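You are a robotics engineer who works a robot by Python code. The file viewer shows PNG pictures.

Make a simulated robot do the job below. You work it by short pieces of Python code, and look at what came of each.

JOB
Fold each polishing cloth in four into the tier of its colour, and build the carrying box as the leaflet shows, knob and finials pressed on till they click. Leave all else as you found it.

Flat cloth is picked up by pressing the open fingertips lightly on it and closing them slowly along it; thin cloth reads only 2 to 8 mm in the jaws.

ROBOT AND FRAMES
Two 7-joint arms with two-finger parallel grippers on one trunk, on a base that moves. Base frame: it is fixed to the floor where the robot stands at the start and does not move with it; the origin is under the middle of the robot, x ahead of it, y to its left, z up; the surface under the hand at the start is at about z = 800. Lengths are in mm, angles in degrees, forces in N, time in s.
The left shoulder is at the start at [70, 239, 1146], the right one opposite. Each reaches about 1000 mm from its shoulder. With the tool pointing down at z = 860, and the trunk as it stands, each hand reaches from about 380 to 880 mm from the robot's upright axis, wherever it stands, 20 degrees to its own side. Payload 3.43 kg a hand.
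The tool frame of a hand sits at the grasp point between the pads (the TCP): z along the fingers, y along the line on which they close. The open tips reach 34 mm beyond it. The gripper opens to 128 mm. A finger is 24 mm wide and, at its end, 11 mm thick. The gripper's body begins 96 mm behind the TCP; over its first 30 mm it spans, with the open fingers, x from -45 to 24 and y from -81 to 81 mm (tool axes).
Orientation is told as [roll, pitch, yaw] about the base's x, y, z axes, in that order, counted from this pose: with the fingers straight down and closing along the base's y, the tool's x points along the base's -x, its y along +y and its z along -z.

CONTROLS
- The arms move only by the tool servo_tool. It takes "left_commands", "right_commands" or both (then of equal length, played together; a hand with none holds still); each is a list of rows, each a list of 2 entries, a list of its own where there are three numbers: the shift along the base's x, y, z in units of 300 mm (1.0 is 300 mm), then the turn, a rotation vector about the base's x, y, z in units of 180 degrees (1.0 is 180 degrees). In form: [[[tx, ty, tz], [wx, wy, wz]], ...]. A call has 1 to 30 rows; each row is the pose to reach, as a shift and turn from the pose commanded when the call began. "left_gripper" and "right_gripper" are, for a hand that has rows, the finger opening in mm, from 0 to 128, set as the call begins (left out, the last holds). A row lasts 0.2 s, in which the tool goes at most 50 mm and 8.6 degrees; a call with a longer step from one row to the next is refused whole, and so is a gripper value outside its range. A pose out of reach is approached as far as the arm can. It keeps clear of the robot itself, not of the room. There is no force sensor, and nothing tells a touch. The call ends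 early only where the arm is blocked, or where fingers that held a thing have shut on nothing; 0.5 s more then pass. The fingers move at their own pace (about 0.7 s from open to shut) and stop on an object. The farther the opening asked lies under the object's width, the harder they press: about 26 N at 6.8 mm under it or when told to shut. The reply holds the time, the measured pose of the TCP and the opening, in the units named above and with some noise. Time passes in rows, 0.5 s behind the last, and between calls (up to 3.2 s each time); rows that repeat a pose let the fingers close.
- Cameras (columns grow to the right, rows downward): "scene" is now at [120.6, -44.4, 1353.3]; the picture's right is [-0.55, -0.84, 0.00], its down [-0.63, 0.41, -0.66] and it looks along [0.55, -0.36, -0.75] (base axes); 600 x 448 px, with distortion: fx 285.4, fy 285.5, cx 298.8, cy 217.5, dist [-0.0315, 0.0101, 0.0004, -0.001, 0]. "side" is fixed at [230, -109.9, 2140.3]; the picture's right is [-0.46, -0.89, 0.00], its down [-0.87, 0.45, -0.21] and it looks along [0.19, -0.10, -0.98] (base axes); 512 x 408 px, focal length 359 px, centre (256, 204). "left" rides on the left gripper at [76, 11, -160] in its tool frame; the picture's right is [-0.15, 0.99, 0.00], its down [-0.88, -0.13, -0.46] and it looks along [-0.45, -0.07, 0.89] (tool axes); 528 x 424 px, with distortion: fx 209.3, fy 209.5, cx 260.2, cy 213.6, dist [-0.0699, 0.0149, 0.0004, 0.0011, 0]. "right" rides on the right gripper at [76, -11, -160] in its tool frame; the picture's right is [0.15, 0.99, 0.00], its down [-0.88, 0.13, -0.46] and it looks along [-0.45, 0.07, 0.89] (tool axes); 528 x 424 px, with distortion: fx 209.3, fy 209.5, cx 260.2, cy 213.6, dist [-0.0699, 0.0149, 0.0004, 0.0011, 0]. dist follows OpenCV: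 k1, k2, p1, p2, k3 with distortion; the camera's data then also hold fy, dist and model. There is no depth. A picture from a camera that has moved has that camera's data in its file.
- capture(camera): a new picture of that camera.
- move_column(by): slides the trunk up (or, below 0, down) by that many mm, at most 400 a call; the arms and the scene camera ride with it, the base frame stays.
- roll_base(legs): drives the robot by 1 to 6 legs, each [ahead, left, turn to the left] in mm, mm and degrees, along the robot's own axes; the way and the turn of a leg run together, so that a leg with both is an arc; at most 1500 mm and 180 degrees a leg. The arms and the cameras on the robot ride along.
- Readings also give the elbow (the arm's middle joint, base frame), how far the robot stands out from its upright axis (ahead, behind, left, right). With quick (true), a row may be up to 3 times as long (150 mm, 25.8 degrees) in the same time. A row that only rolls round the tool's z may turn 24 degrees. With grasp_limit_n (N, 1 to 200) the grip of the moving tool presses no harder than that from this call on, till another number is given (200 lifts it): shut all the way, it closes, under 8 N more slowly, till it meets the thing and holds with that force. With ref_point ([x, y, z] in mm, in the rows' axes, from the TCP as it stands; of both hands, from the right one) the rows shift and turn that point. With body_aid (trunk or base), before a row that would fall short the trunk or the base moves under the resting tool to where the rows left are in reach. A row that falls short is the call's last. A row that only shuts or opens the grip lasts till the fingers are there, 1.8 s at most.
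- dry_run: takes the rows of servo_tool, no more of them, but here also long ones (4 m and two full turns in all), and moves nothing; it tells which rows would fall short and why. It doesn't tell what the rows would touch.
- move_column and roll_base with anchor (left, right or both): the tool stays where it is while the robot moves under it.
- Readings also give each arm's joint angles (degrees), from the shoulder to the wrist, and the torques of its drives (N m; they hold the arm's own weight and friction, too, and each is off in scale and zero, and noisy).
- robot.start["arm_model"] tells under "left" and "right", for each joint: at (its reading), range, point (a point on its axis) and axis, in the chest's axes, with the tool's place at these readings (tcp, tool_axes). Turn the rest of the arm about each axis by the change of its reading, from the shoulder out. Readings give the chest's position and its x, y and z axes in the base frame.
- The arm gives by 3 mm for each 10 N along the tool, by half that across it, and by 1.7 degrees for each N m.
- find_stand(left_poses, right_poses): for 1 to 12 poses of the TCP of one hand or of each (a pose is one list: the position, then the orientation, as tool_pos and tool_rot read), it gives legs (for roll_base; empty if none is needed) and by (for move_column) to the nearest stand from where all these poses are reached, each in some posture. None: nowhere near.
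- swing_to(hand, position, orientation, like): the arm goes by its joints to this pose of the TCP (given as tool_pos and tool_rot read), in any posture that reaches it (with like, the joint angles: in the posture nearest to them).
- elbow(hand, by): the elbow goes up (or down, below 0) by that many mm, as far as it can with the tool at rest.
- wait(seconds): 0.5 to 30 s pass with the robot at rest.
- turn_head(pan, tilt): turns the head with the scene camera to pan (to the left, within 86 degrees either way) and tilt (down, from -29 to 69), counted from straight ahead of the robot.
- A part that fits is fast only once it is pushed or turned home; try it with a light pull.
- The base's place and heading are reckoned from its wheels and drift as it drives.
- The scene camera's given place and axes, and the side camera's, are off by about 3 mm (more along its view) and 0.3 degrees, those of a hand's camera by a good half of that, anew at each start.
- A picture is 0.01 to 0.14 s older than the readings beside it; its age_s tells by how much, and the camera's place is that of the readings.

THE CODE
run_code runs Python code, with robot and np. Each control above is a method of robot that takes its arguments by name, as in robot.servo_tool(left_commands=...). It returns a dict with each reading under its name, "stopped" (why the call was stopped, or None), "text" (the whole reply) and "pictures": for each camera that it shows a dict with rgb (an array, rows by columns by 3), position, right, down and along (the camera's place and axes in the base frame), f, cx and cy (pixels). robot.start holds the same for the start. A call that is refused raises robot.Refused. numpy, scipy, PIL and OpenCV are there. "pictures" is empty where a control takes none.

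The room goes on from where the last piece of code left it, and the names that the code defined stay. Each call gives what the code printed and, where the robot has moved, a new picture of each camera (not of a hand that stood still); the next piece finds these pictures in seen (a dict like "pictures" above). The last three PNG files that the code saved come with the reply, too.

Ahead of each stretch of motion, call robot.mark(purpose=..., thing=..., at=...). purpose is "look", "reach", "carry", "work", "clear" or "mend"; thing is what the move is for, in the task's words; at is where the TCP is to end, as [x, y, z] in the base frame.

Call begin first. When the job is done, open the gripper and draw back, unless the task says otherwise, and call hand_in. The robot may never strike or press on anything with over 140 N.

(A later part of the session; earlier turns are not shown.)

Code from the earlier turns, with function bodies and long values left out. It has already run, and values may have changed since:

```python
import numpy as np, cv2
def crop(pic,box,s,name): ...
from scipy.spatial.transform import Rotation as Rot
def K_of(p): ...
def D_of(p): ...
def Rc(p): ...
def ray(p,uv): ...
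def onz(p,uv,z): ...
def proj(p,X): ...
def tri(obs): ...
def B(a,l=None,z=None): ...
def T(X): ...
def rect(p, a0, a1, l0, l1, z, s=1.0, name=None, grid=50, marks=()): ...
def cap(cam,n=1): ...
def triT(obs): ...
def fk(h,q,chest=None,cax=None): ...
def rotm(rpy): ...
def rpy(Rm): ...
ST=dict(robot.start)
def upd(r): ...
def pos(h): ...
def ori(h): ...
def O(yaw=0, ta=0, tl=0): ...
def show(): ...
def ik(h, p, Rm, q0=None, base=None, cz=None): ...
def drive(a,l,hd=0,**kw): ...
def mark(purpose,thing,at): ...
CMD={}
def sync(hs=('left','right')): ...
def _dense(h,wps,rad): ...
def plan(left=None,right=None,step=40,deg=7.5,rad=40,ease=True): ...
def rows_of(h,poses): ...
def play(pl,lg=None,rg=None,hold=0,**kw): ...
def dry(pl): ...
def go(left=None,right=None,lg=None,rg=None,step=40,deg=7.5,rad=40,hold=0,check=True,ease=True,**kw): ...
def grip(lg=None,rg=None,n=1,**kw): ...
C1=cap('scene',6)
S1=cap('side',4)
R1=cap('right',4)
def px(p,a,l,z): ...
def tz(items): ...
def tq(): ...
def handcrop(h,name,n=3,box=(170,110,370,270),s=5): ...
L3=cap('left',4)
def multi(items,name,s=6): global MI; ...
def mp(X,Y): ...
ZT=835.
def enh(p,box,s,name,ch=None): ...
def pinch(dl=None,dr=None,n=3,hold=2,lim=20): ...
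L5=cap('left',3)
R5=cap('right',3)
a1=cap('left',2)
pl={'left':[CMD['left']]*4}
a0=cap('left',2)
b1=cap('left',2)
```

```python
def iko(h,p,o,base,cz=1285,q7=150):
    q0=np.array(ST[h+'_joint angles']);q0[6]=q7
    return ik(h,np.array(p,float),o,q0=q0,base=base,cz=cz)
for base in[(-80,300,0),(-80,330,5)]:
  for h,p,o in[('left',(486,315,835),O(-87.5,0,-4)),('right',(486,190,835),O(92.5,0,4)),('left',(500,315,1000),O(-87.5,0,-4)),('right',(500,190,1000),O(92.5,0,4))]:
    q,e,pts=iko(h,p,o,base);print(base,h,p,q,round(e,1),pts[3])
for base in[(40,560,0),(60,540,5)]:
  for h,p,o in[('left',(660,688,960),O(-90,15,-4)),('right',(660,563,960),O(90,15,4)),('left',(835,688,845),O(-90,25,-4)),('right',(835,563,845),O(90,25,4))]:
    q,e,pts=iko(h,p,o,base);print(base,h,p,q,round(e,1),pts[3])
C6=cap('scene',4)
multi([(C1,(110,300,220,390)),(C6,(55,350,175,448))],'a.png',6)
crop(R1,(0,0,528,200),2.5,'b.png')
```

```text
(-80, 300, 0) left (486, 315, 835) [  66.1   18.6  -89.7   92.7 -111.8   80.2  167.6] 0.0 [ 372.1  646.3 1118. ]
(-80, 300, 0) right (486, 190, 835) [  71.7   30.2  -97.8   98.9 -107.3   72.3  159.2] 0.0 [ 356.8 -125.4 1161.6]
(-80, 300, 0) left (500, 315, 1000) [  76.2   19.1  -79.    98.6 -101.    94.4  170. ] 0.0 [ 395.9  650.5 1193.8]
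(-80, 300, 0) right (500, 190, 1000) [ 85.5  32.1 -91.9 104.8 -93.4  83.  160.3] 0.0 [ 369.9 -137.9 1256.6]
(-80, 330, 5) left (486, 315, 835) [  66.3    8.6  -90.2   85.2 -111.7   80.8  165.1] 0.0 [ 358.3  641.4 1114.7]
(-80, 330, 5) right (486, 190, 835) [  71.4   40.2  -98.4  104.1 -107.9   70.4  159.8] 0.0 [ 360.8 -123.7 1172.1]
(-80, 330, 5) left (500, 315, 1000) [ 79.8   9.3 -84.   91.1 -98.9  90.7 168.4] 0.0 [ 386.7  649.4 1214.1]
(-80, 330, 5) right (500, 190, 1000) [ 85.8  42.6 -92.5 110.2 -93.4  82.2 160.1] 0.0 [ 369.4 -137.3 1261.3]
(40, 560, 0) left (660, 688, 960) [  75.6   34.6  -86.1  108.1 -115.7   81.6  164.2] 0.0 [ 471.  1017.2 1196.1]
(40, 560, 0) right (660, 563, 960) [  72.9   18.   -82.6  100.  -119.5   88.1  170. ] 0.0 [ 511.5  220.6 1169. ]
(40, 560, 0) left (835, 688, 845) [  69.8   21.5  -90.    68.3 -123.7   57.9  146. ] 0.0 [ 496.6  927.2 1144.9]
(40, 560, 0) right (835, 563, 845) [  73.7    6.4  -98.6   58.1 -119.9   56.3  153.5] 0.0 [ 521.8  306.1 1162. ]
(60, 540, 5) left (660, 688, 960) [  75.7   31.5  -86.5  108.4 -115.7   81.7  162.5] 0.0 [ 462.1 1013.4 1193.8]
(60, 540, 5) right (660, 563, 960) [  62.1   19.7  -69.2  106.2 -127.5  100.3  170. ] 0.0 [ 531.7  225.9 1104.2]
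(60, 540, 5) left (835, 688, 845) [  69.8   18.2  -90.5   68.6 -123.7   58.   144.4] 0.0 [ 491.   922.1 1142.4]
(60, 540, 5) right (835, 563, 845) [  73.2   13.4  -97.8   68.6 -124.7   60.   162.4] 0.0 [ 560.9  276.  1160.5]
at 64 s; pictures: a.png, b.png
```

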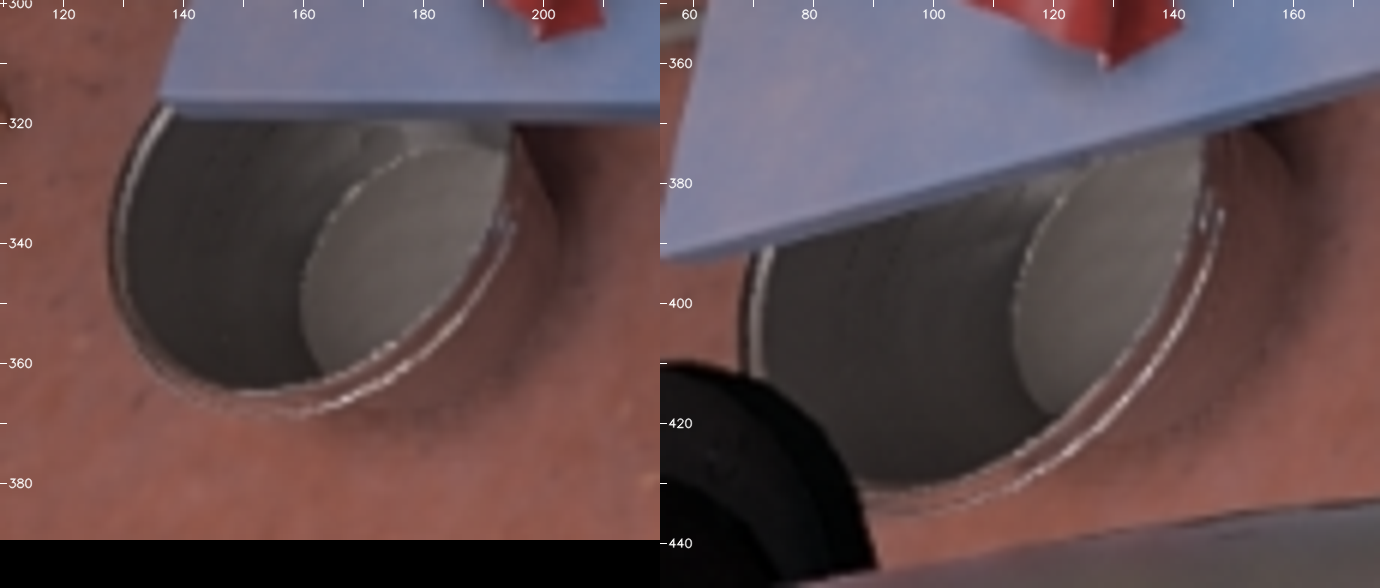

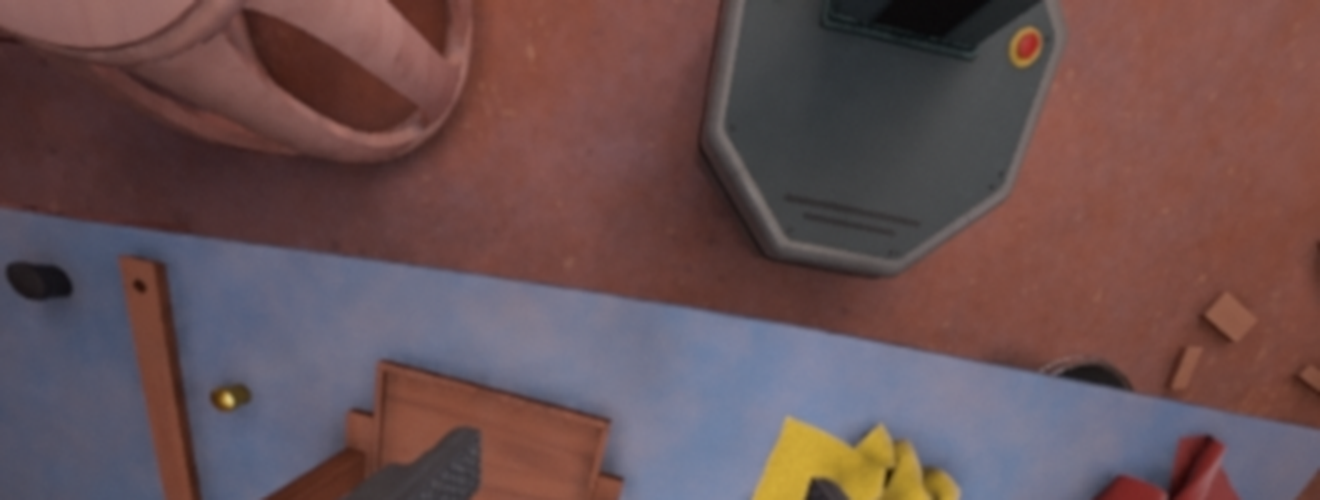

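```python
print('bucket foot',T(onz(C1,[(203,338),(195,352),(160,348),(185,323)],0)))
for z in(240,280,320):print('rim',z,T(onz(C1,[(128,340),(155,368),(195,335),(180,358)],z)),T(onz(S1,[(70,290.5)],z)))
for base in[(-34,296,-15)]:
  for h,p,o,q7 in[('left',(486,315,835),O(92.5,0,-11),0),('right',(486,190,835),O(92.5,0,2),150),('left',(500,315,1000),O(92.5,0,-11),0),('right',(500,190,1000),O(92.5,0,2),150)]:
    q,e,pts=iko(h,p,o,base,q7=q7);print(base,h,p,q,round(e,1),pts[3])
for base in[(20,600,-10),(10,620,-15)]:
  for h,p,o,q7 in[('left',(660,688,960),O(90,15,-11),0),('right',(660,563,960),O(90,15,2),150),('left',(835,688,845),O(90,25,-11),0),('right',(835,563,845),O(90,25,2),150)]:
    q,e,pts=iko(h,p,o,base,q7=q7);print(base,h,p,q,round(e,1),pts[3])
rect(L3,660,960,-20,780,845,1.7,'a.png',grid=20);rect(C6,660,960,-20,780,845,1.7,'b.png',grid=20);rect(S1,660,960,-20,780,845,1.7,'c.png',grid=20);
```

```text
bucket foot [[ 449.3  829.5    0. ]
 [ 383.7  855.6    0. ]
 [ 401.  1032.3    0. ]
 [ 523.   937.5    0. ]]
rim 240 [[ 376.3 1066.6  240. ]
 [ 271.1  920.6  240. ]
 [ 398.3  788.5  240. ]
 [ 308.4  830.   240. ]] [[273.  949.9 240. ]]
rim 280 [[ 366.2 1043.6  280. ]
 [ 264.3  902.3  280. ]
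 [ 387.4  774.4  280. ]
 [ 300.4  814.6  280. ]] [[272.6 929.8 280. ]]
rim 320 [[ 356.  1020.6  320. ]
 [ 257.5  884.   320. ]
 [ 376.6  760.3  320. ]
 [ 292.4  799.2  320. ]] [[272.2 909.6 320. ]]
(-34, 296, -15) left (486, 315, 835) [  63.4   42.6  -91.9  115.2 -116.3   69.9    2.6] 0.0 [ 457.2  690.2 1134.2]
(-34, 296, -15) right (486, 190, 835) [  71.7   12.7  -99.4   94.3 -108.3   76.5  157.4] 0.0 [ 345.3 -115.7 1148.9]
(-34, 296, -15) left (500, 315, 1000) [ 77.8  44.7 -83.7 122.3 -98.8  81.7   4.4] 0.0 [ 478.7  697.4 1220.4]
(-34, 296, -15) right (500, 190, 1000) [ 85.5  13.6 -92.1 100.1 -94.1  85.7 159.1] 0.0 [ 363.4 -127.1 1252.8]
(20, 600, -10) left (660, 688, 960) [  76.    45.8  -87.6  112.  -114.2   72.7  -11.4] 0.0 [ 489.2 1051.3 1209.4]
(20, 600, -10) right (660, 563, 960) [  82.     8.7  -94.4   89.2 -111.5   77.8  163.4] 0.0 [ 460.5  248.6 1225.6]
(20, 600, -10) left (835, 688, 845) [  70.2   33.1  -92.    73.7 -119.5   50.3  -29.1] 0.0 [ 516.5  967.5 1157.7]
(20, 600, -10) right (835, 563, 845) [  73.   -10.1  -99.4   34.3 -110.7   52.3  134.2] 0.1 [ 457.7  390.6 1160.5]
(10, 620, -15) left (660, 688, 960) [  75.6   49.8  -87.3  113.4 -114.7   72.7   -8.8] 0.0 [ 502.7 1055.4 1212.5]
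(10, 620, -15) right (660, 563, 960) [  82.2    4.   -94.5   83.4 -110.1   76.1  157.3] 0.0 [ 428.6  265.3 1226.6]
(10, 620, -15) left (835, 688, 845) [  69.8   37.6  -91.8   75.7 -120.5   50.4  -25.9] 0.0 [ 527.6  975.8 1161.4]
(10, 620, -15) right (835, 563, 845) [  70.5  -21.   -91.5   15.4 -110.3   50.   117.8] 7.1 [ 418.2  455.9 1156.8]
at 64 s; pictures: a.png, b.png, c.png
```

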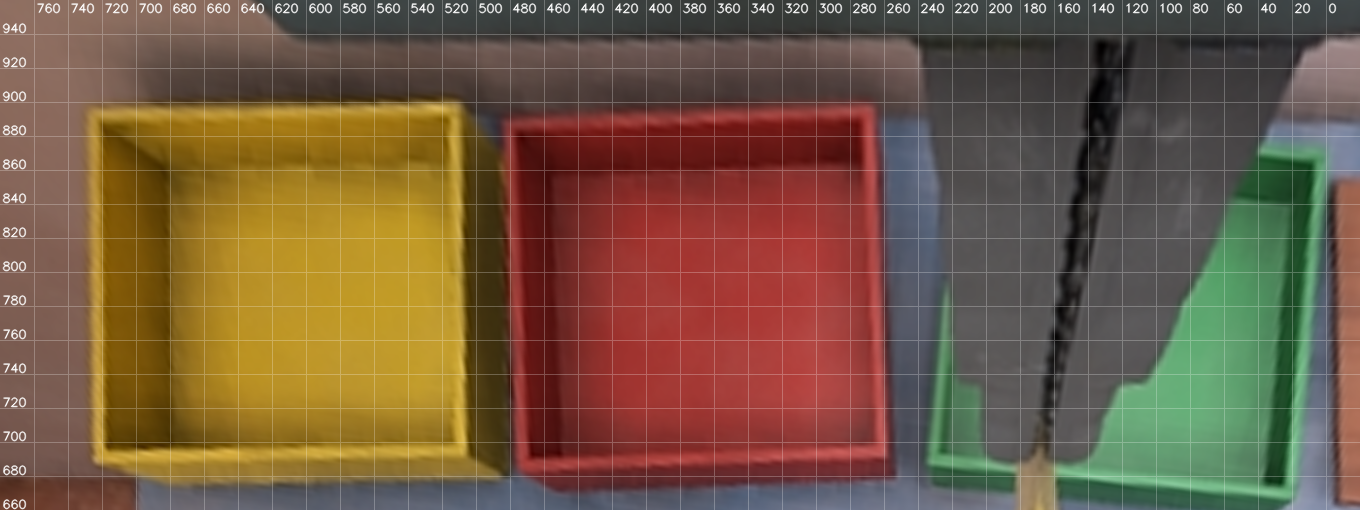

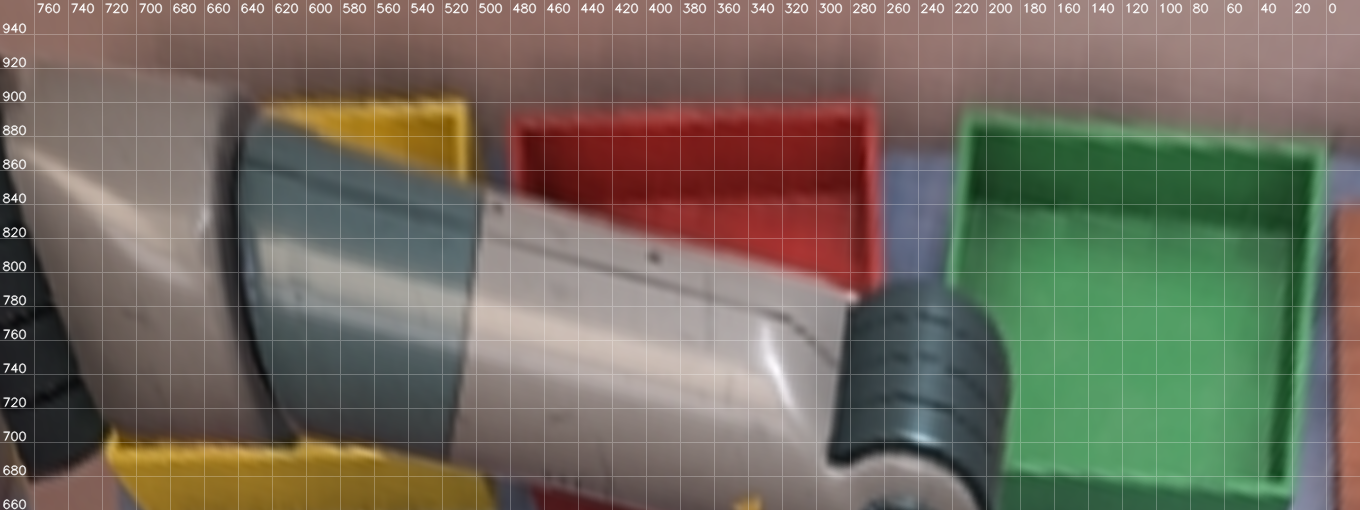

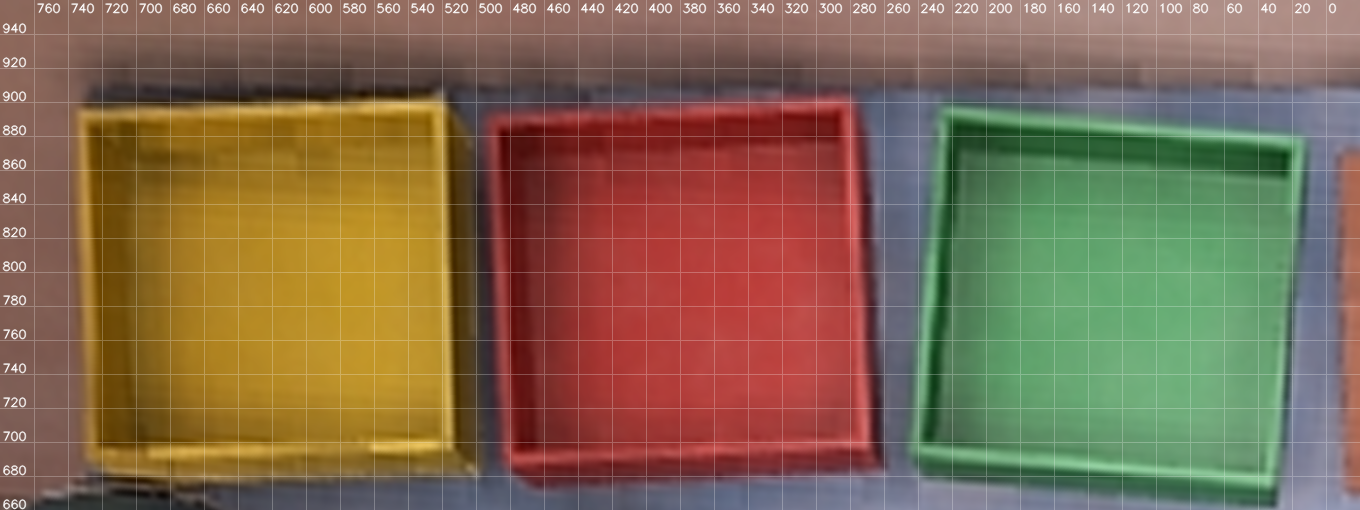

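```python
def tip(p,Rm):  # TCP for a fingertip point
    return (np.array(p,float)-Rm[:,2]*34,Rm)
mark('mend','yellow polishing cloth',(486,250,ZT+35))
play({'left':[(np.array([487,251,833.3]),O(92.5))]*4},lg=50,grasp_limit_n=20)
go(left=[((487,251,850),O(92.5)),tip((486,300,840),O(92.5,0,-8)),tip((486,318,832),O(92.5,0,-11))],
   right=[((360,120,945),O(-130)),((440,175,895),O(-215)),((486,188,868),O(-267.5,0,2))],rg=46,step=30,deg=8.4,rad=15)
show()
L8=cap('left',4);R8=cap('right',4)
rect(L8,320,660,140,380,802,3.5,'a.png',grid=20);rect(R8,320,660,140,380,802,3.5,'b.png',grid=20);
```

```text
left at [485.9 251.7 835.4] err [-1.1  0.7  2.1] [-0.2 -0.   0. ] w 49.2 elb [ 492.6  585.6 1137. ]
left at [485.2 324.8 866.1] err [-0.8  0.3  0.7] [ 0.1 -0.1  0.2] w 49.5 elb [ 458.4  702.7 1154. ]
right at [485.1 188.7 868.7] err [-0.9  0.7  0.7] [-0.1 -0.  -0.2] w 46.0 elb [ 321.6 -117.2 1101. ]
left pos [485.2 324.8 866.1] rpy [ 0.4 10.9 92.7] w 49.5 elb [ 458.4  702.7 1154. ] q [  66.5   44.9  -91.1  119.5 -114.    72.1    4.1]
right pos [485.1 188.7 868.7] rpy [-0.1 -1.9 92.3] w 46.0 elb [ 321.6 -117.2 1101. ] q [  63.9   13.6  -83.5   98.  -114.7   91.5  154.7]
base [-34.4 296.5] -15.2 chest [ -28.7  298.7 1284.7] t 70.3 stopped None
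at 70 s; pictures: scene, right, left, side, a.png, b.png
```

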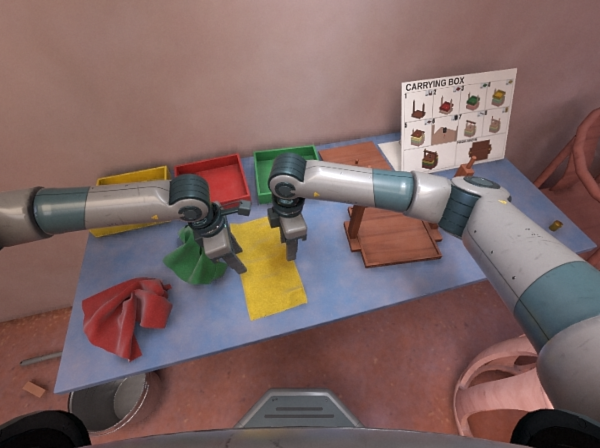

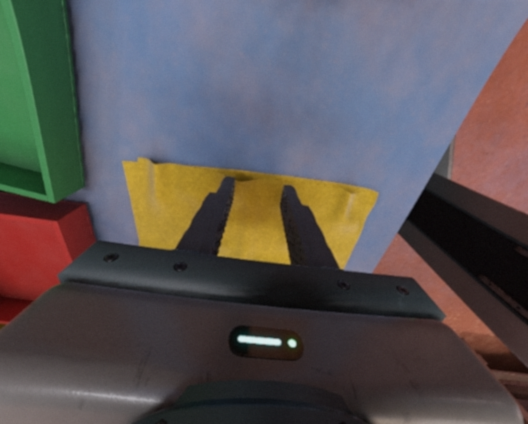

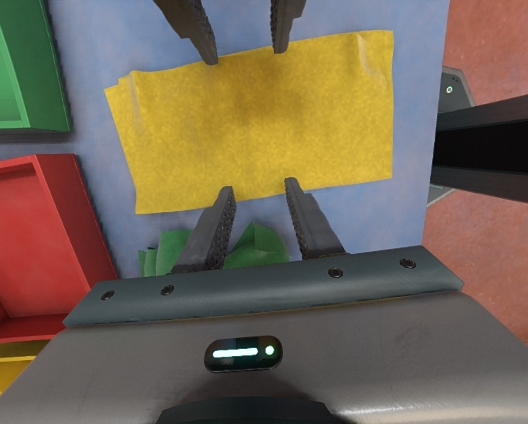

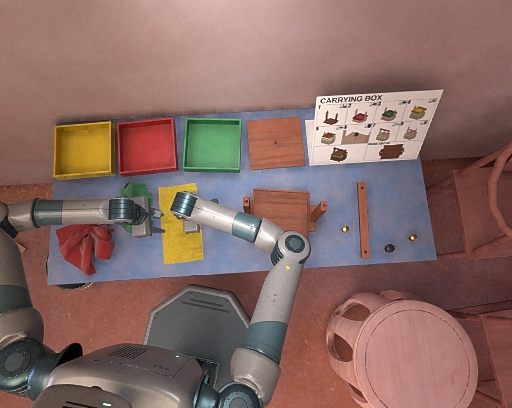

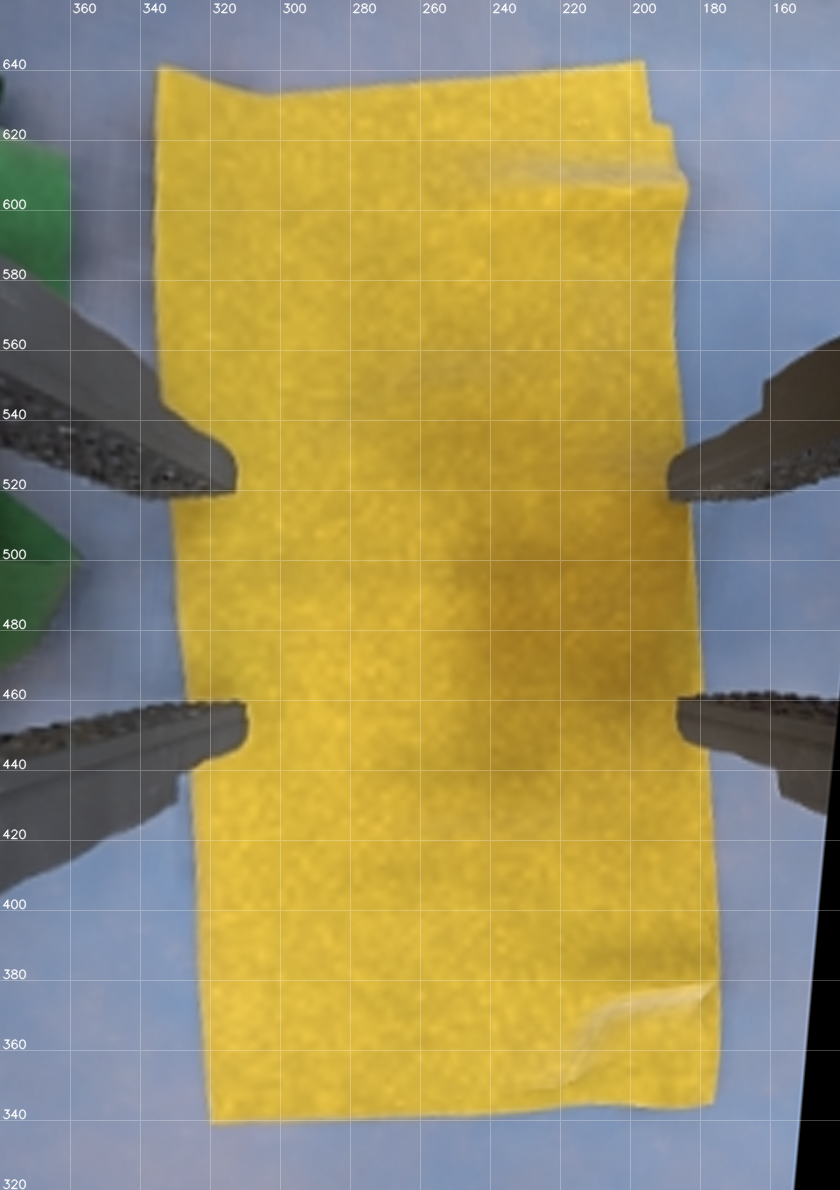

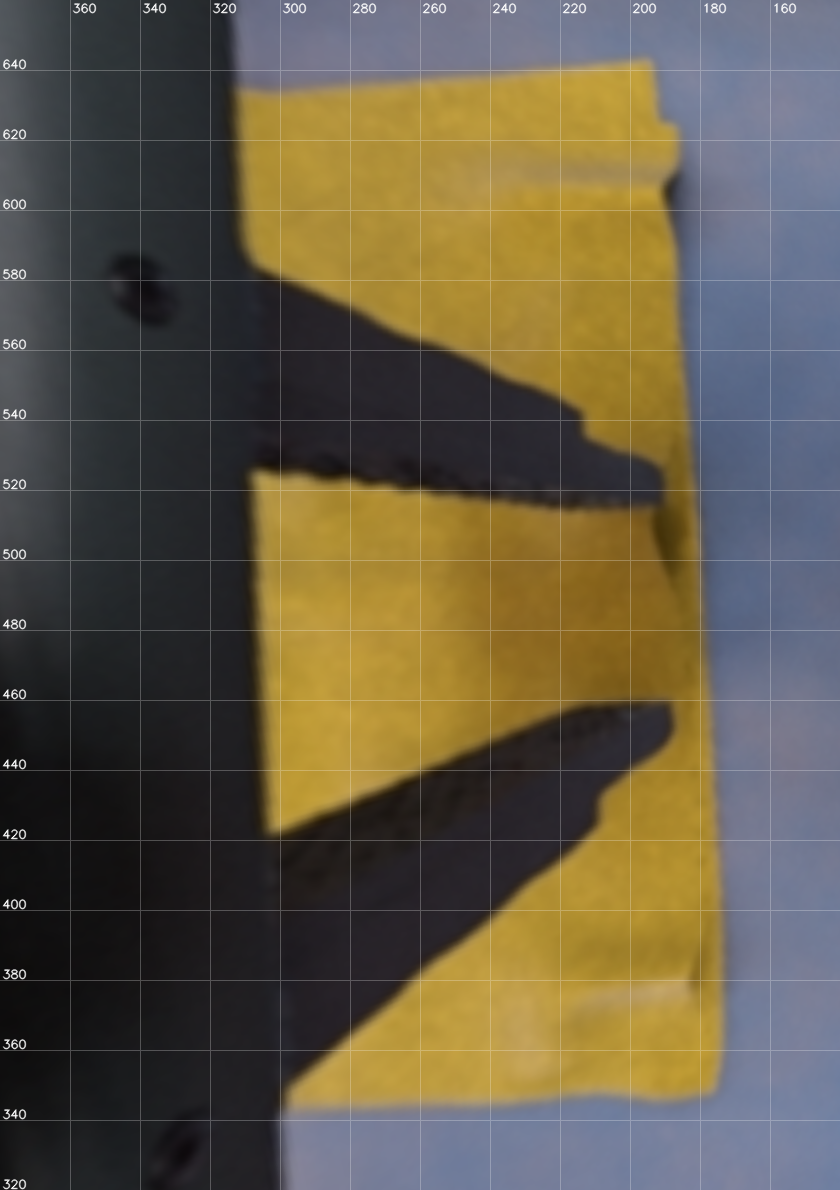

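```python
mark('reach','yellow polishing cloth',(491,250,ZT))
go(left=[tip((489,317,800.5),O(92.5,0,-11))],right=[tip((494.5,188,798.7),O(-267.5,0,2))],lg=46,step=14)
a1=cap('left',2);a2=cap('right',2)
grip(0,0,n=5,grasp_limit_n=20)
b1=cap('left',2);b2=cap('right',2)
multi([(a1,(90,0,420,240)),(b1,(90,0,420,240))],'a.png',2);multi([(a2,(160,140,360,260)),(b2,(160,140,360,260))],'b.png',3)
```

```text
left at [487.9 324.1 836.5] err [-1.1  0.6  2.6] [ 0.1 -0.3  0.1] w 45.5 elb [ 455.  698. 1141.]
right at [493.1 187.6 835.6] err [-1.4  0.7  2.9] [ 0.  -0.  -0.2] w 46.0 elb [ 316.6 -110.7 1087. ]
left at [487.7 323.6 836.4] err [-1.3  0.1  2.5] [ 0.1 -0.2 -0.1] w 2.5 elb [ 455.  698. 1141.]
right at [493.8 187.5 835.7] err [-0.7  0.7  3. ] [ 0.1 -0.  -0.3] w 2.2 elb [ 315.7 -111.1 1087. ]
at 74 s; pictures: scene, right, left, side, a.png, b.png
```

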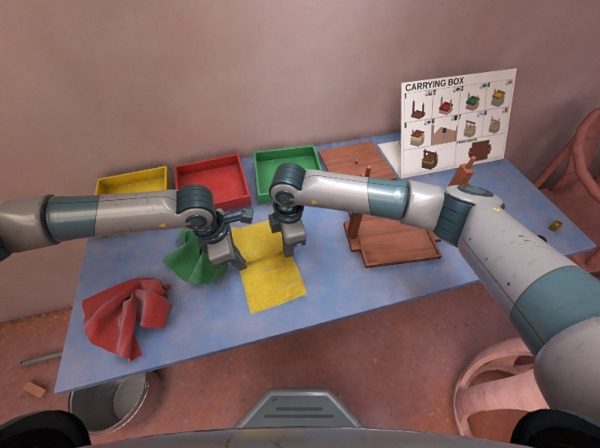

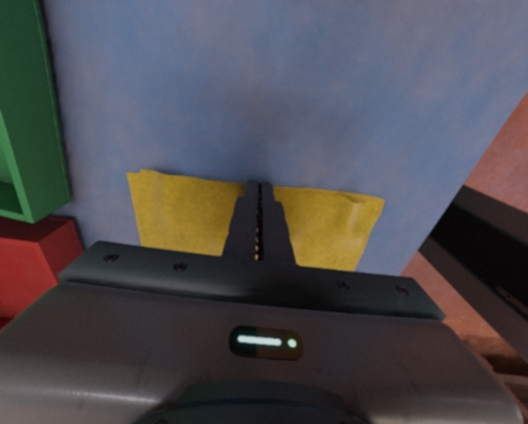

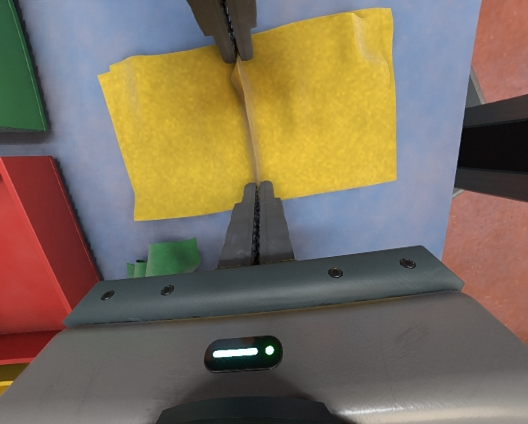

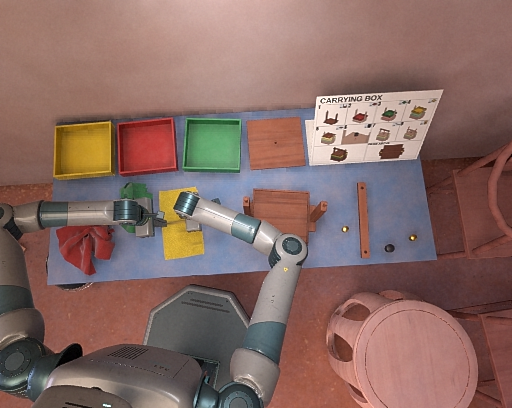

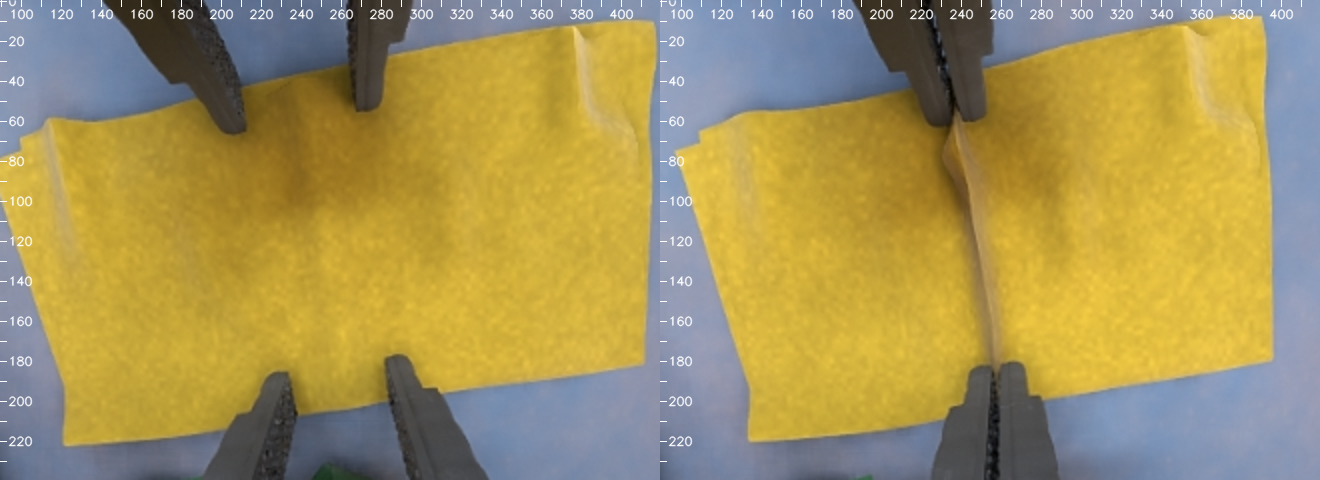

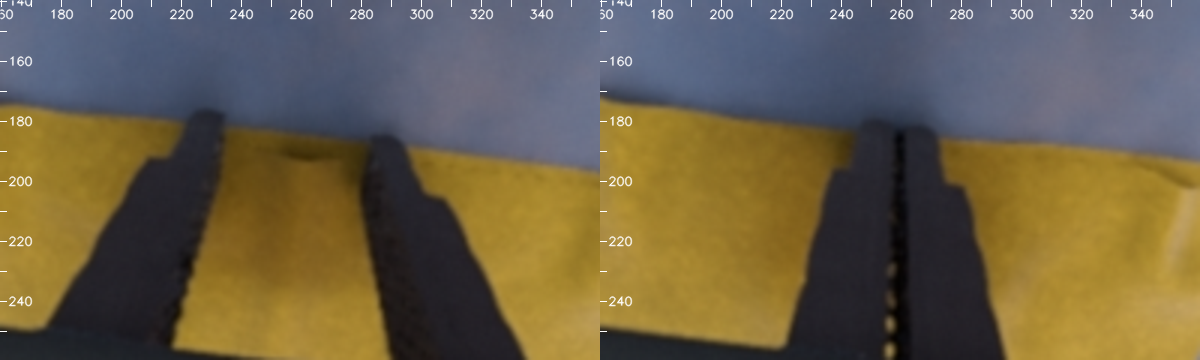

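```python
mark('work','yellow polishing cloth',(510,250,ZT+185))
go(left=[tip((490,317,900),O(92,0,-11)),tip((520,317,985),O(90,8,-11))],right=[tip((494.5,188,898),O(-268,0,2)),tip((520,188,983),O(-270,8,2))],step=25,grasp_limit_n=200)
show()
L9=cap('left');R9=cap('right');C9=cap('scene')
multi([(C9,(190,170,330,300)),(L9,(190,0,330,200))],'a.png',5)
```

```text
left at [ 515.   324.4 1019. ] err [-0.3  0.9  1. ] [0.1 0.4 0.2] w 2.5 elb [ 476.1  707.3 1238. ]
right at [ 514.1  187.7 1017.8] err [-1.2  0.9  1.2] [ 0.2  0.1 -0.1] w 2.2 elb [ 349.  -124.8 1178. ]
left pos [ 515.   324.4 1019. ] rpy [-7.7 10.9 89.5] w 2.5 elb [ 476.1  707.3 1238. ] q [  81.    46.4  -84.7  126.7 -104.5   82.6    5.7]
right pos [ 514.1  187.7 1017.8] rpy [-7.9 -2.2 90. ] w 2.2 elb [ 349.  -124.8 1178. ] q [  74.2   13.5  -75.2  104.9 -109.5   99.7  161.3]
base [-34.4 296.5] -15.2 chest [ -28.6  298.9 1284.6] t 76.5 stopped None
at 78 s; pictures: scene, right, left, side, a.png
```

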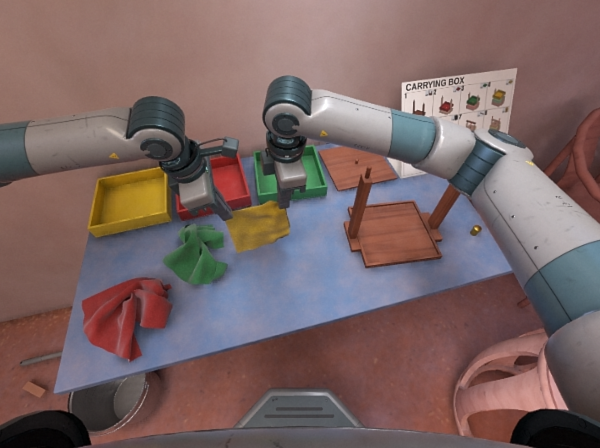

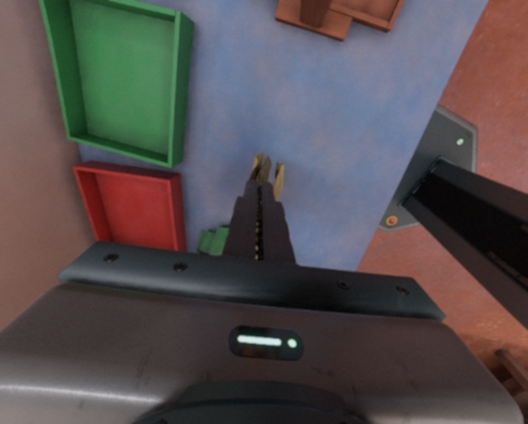

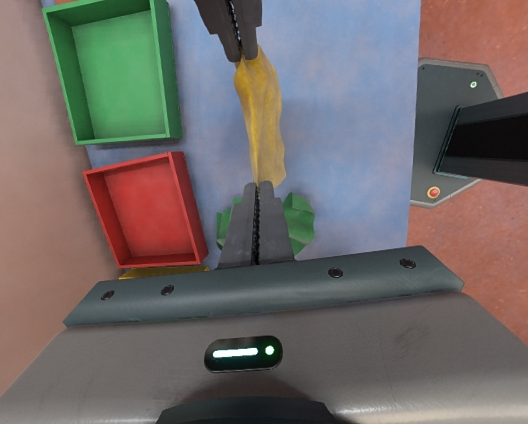

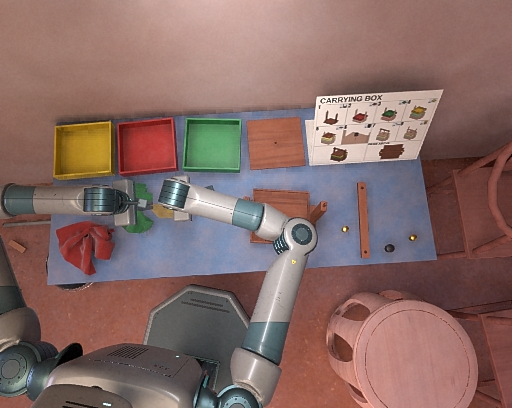

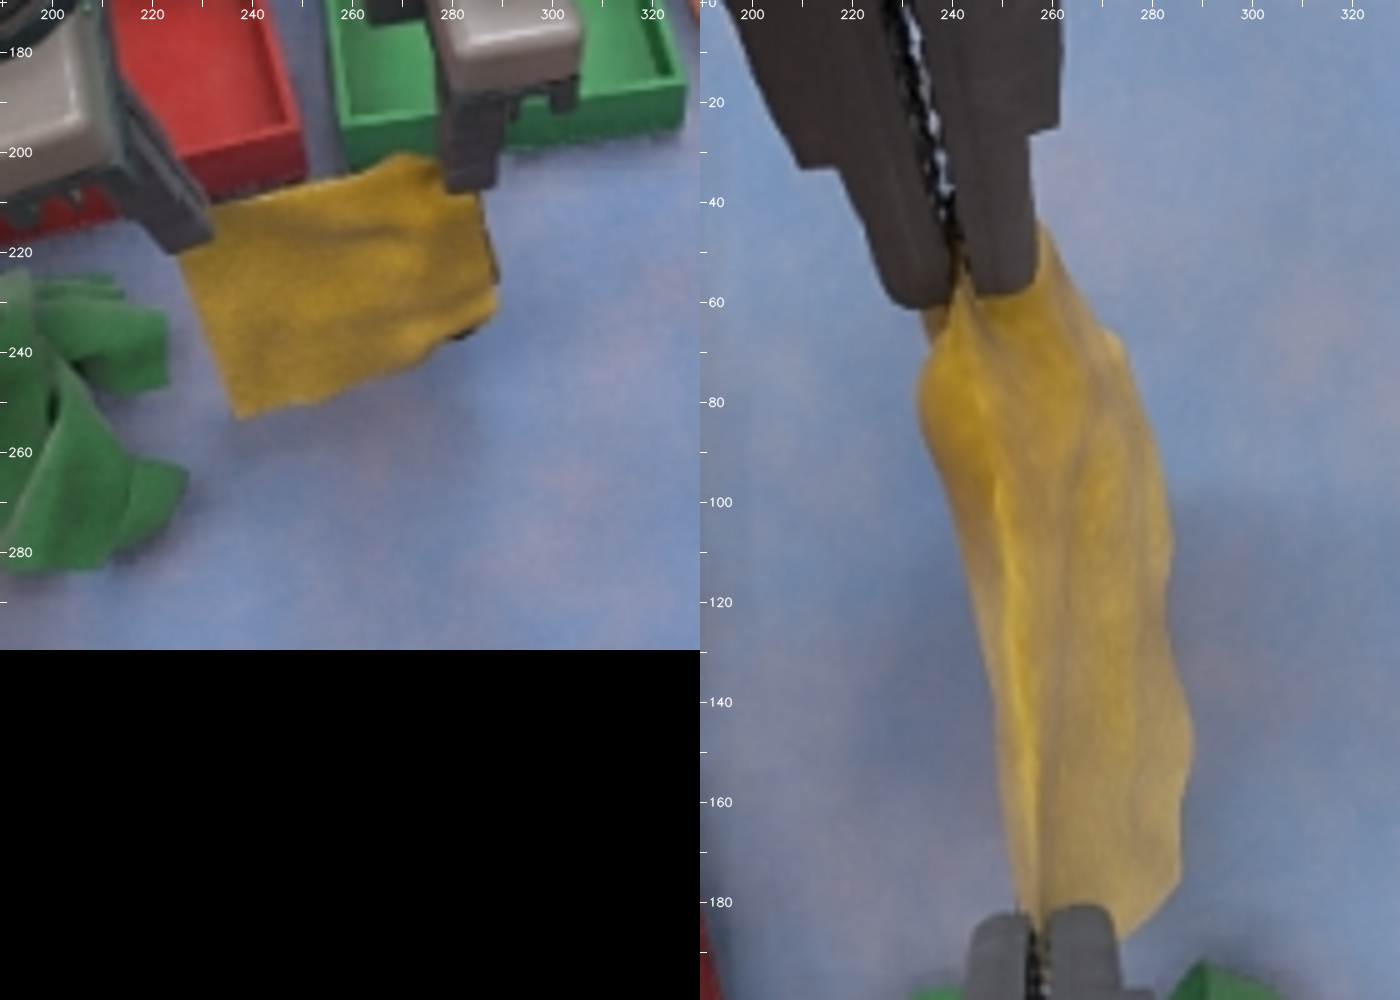

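```python
mark('carry','yellow polishing cloth',(835,620,850))
go(left=[tip((545,317,1010),O(90,10,-11))],right=[tip((545,188,1008),O(-270,10,2))],step=20)
r=drive(25,560,-9);print(r['stopped']);sync();show()
La=cap('left');Ra=cap('right');Ca=cap('scene')
rect(La,640,960,460,780,855,3,'a.png',grid=20);rect(Ca,640,960,460,780,855,3,'b.png',grid=20);rect(Ra,640,960,460,780,855,3,'c.png',grid=20);
```

```text
left at [ 538.7  324.1 1043.4] err [-0.4  0.6  0.5] [-0.2 -0.1 -0. ] w 2.5 elb [ 477.4  706.8 1255. ]
right at [ 537.6  187.7 1042.8] err [-1.5  0.9  1.3] [ 0.   0.  -0.1] w 2.2 elb [ 355.5 -119.7 1196. ]
None
left pos [ 592.3  653.4 1043.7] rpy [-10.1  10.8  95.2] w 2.5 elb [ 490.2 1027.2 1255. ] q [  83.7   46.4  -84.1  124.7 -103.6   83.3    3.4]
right pos [ 606.8  517.4 1042.3] rpy [-10.   -2.1  96.3] w 2.2 elb [ 458.4  192.3 1196. ] q [  76.5   12.5  -74.2  102.1 -109.8   99.6  159.3]
base [ 26.3 566.3] -8.999999999999996 chest [  31.7  566.2 1286.1] t 82.5 stopped None
at 83 s; pictures: scene, right, left, side, a.png, b.png, c.png
```

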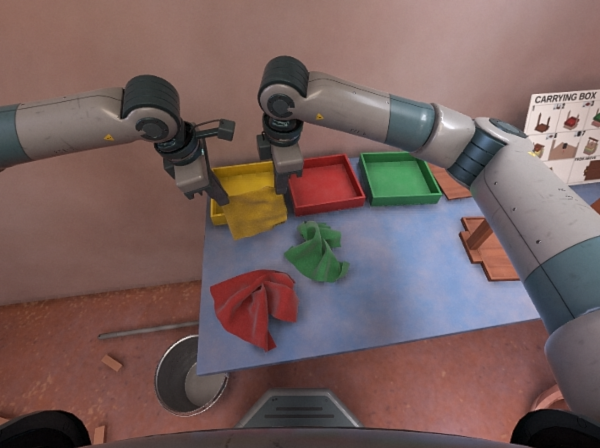

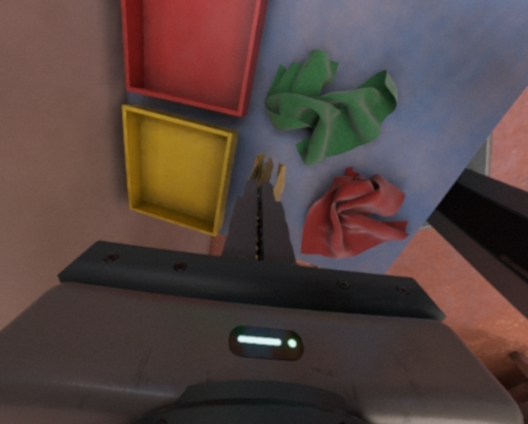

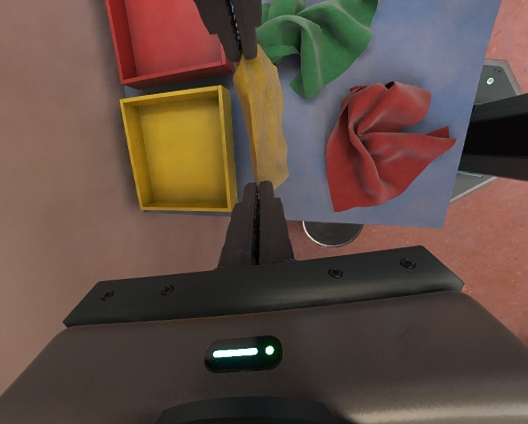

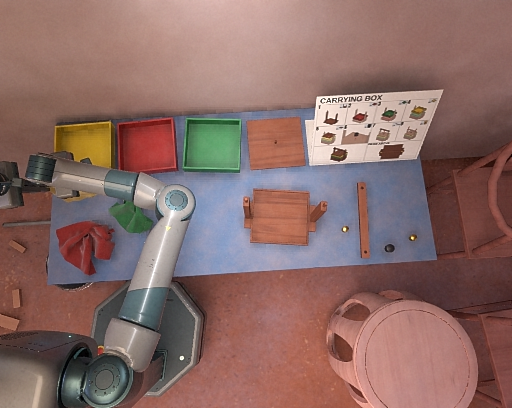

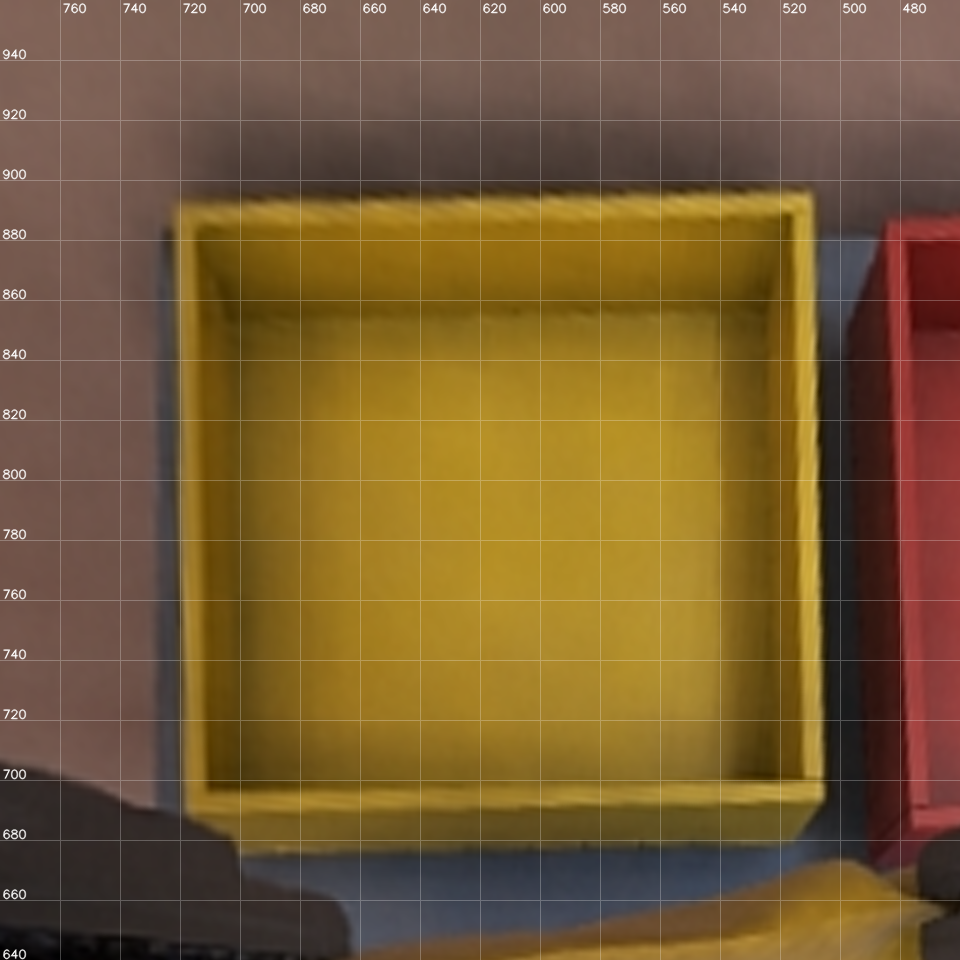

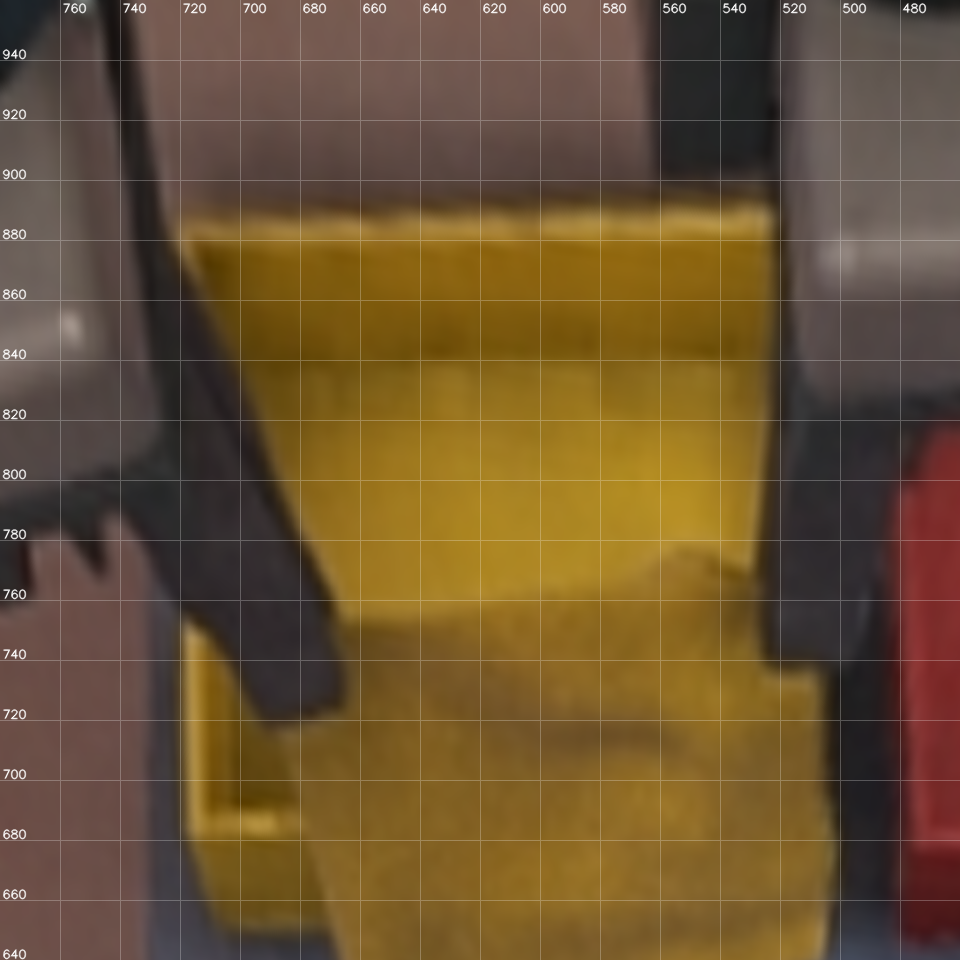

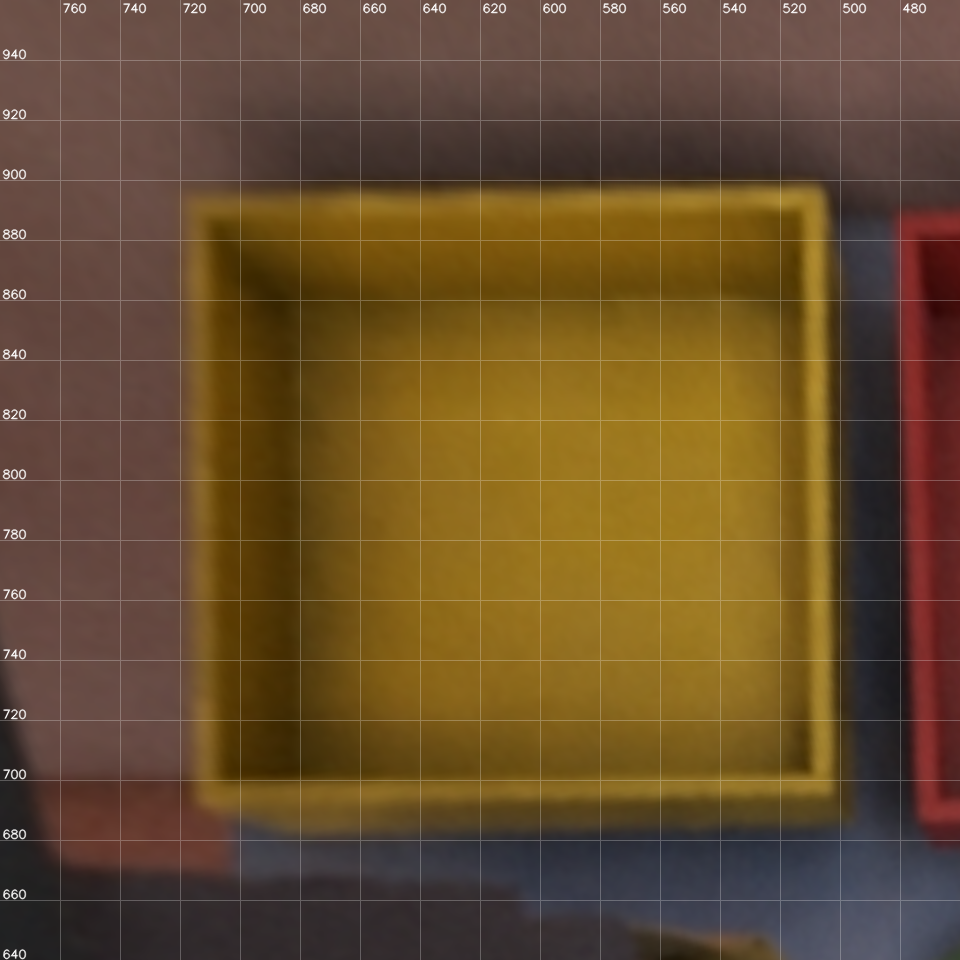

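```python
def pair(a,z,ta,lc,yaw=0,sep=129,tl=11,tr=2,a0=795):
    Ry=Rot.from_euler('z',yaw,degrees=True).as_matrix();c=np.array([a0,lc,0.])
    pL=c+Ry@np.array([a-a0,sep/2-3,z+1.]);pR=c+Ry@np.array([a-a0,-sep/2-3,z])
    return tip(pL,Ry@O(90,ta,-tl)),tip(pR,Ry@O(90,ta,tr))
def pairpath(path,**kw):
    W=[pair(*p,**kw) for p in path];return dict(left=[w[0] for w in W],right=[w[1] for w in W])
pp=pairpath([(645,950,12),(730,932,16),(790,880,22),(815,835,25),(850,825,25)],lc=612,yaw=1.2)
print(dry(plan(**pp)))
go(**pp,step=20,rad=30);show()
Lb=cap('left');Rb=cap('right');Cb=cap('scene')
rect(Lb,660,940,480,760,814,3.5,'a.png',grid=20);rect(Cb,660,940,480,760,814,3.5,'b.png',grid=20);
```

```text
every row is in reach
left at [833.8 680.7 856.2] err [-0.5  0.1 -0. ] [ 0.  -0.1  0.1] w 2.5 elb [ 505.3  960.6 1157. ]
right at [837.5 544.4 855.4] err [ 0.5  0.2 -0.4] [-0.  -0.1  0.1] w 2.2 elb [ 459.   344.5 1135. ]
left pos [833.8 680.7 856.2] rpy [-25.4  10.6  88.9] w 2.5 elb [ 505.3  960.6 1157. ] q [  69.1   35.9  -88.2   78.1 -121.8   53.3  -28.6]
right pos [837.5 544.4 855.4] rpy [-25.1  -1.9  91.7] w 2.2 elb [ 459.   344.5 1135. ] q [  68.1   -7.4  -80.7   41.5 -129.4   61.   133.9]
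base [ 26.3 566.3] -8.999999999999996 chest [  32.4  567.  1286.7] t 87.1 stopped None
at 87 s; pictures: scene, right, left, side, a.png, b.png
```

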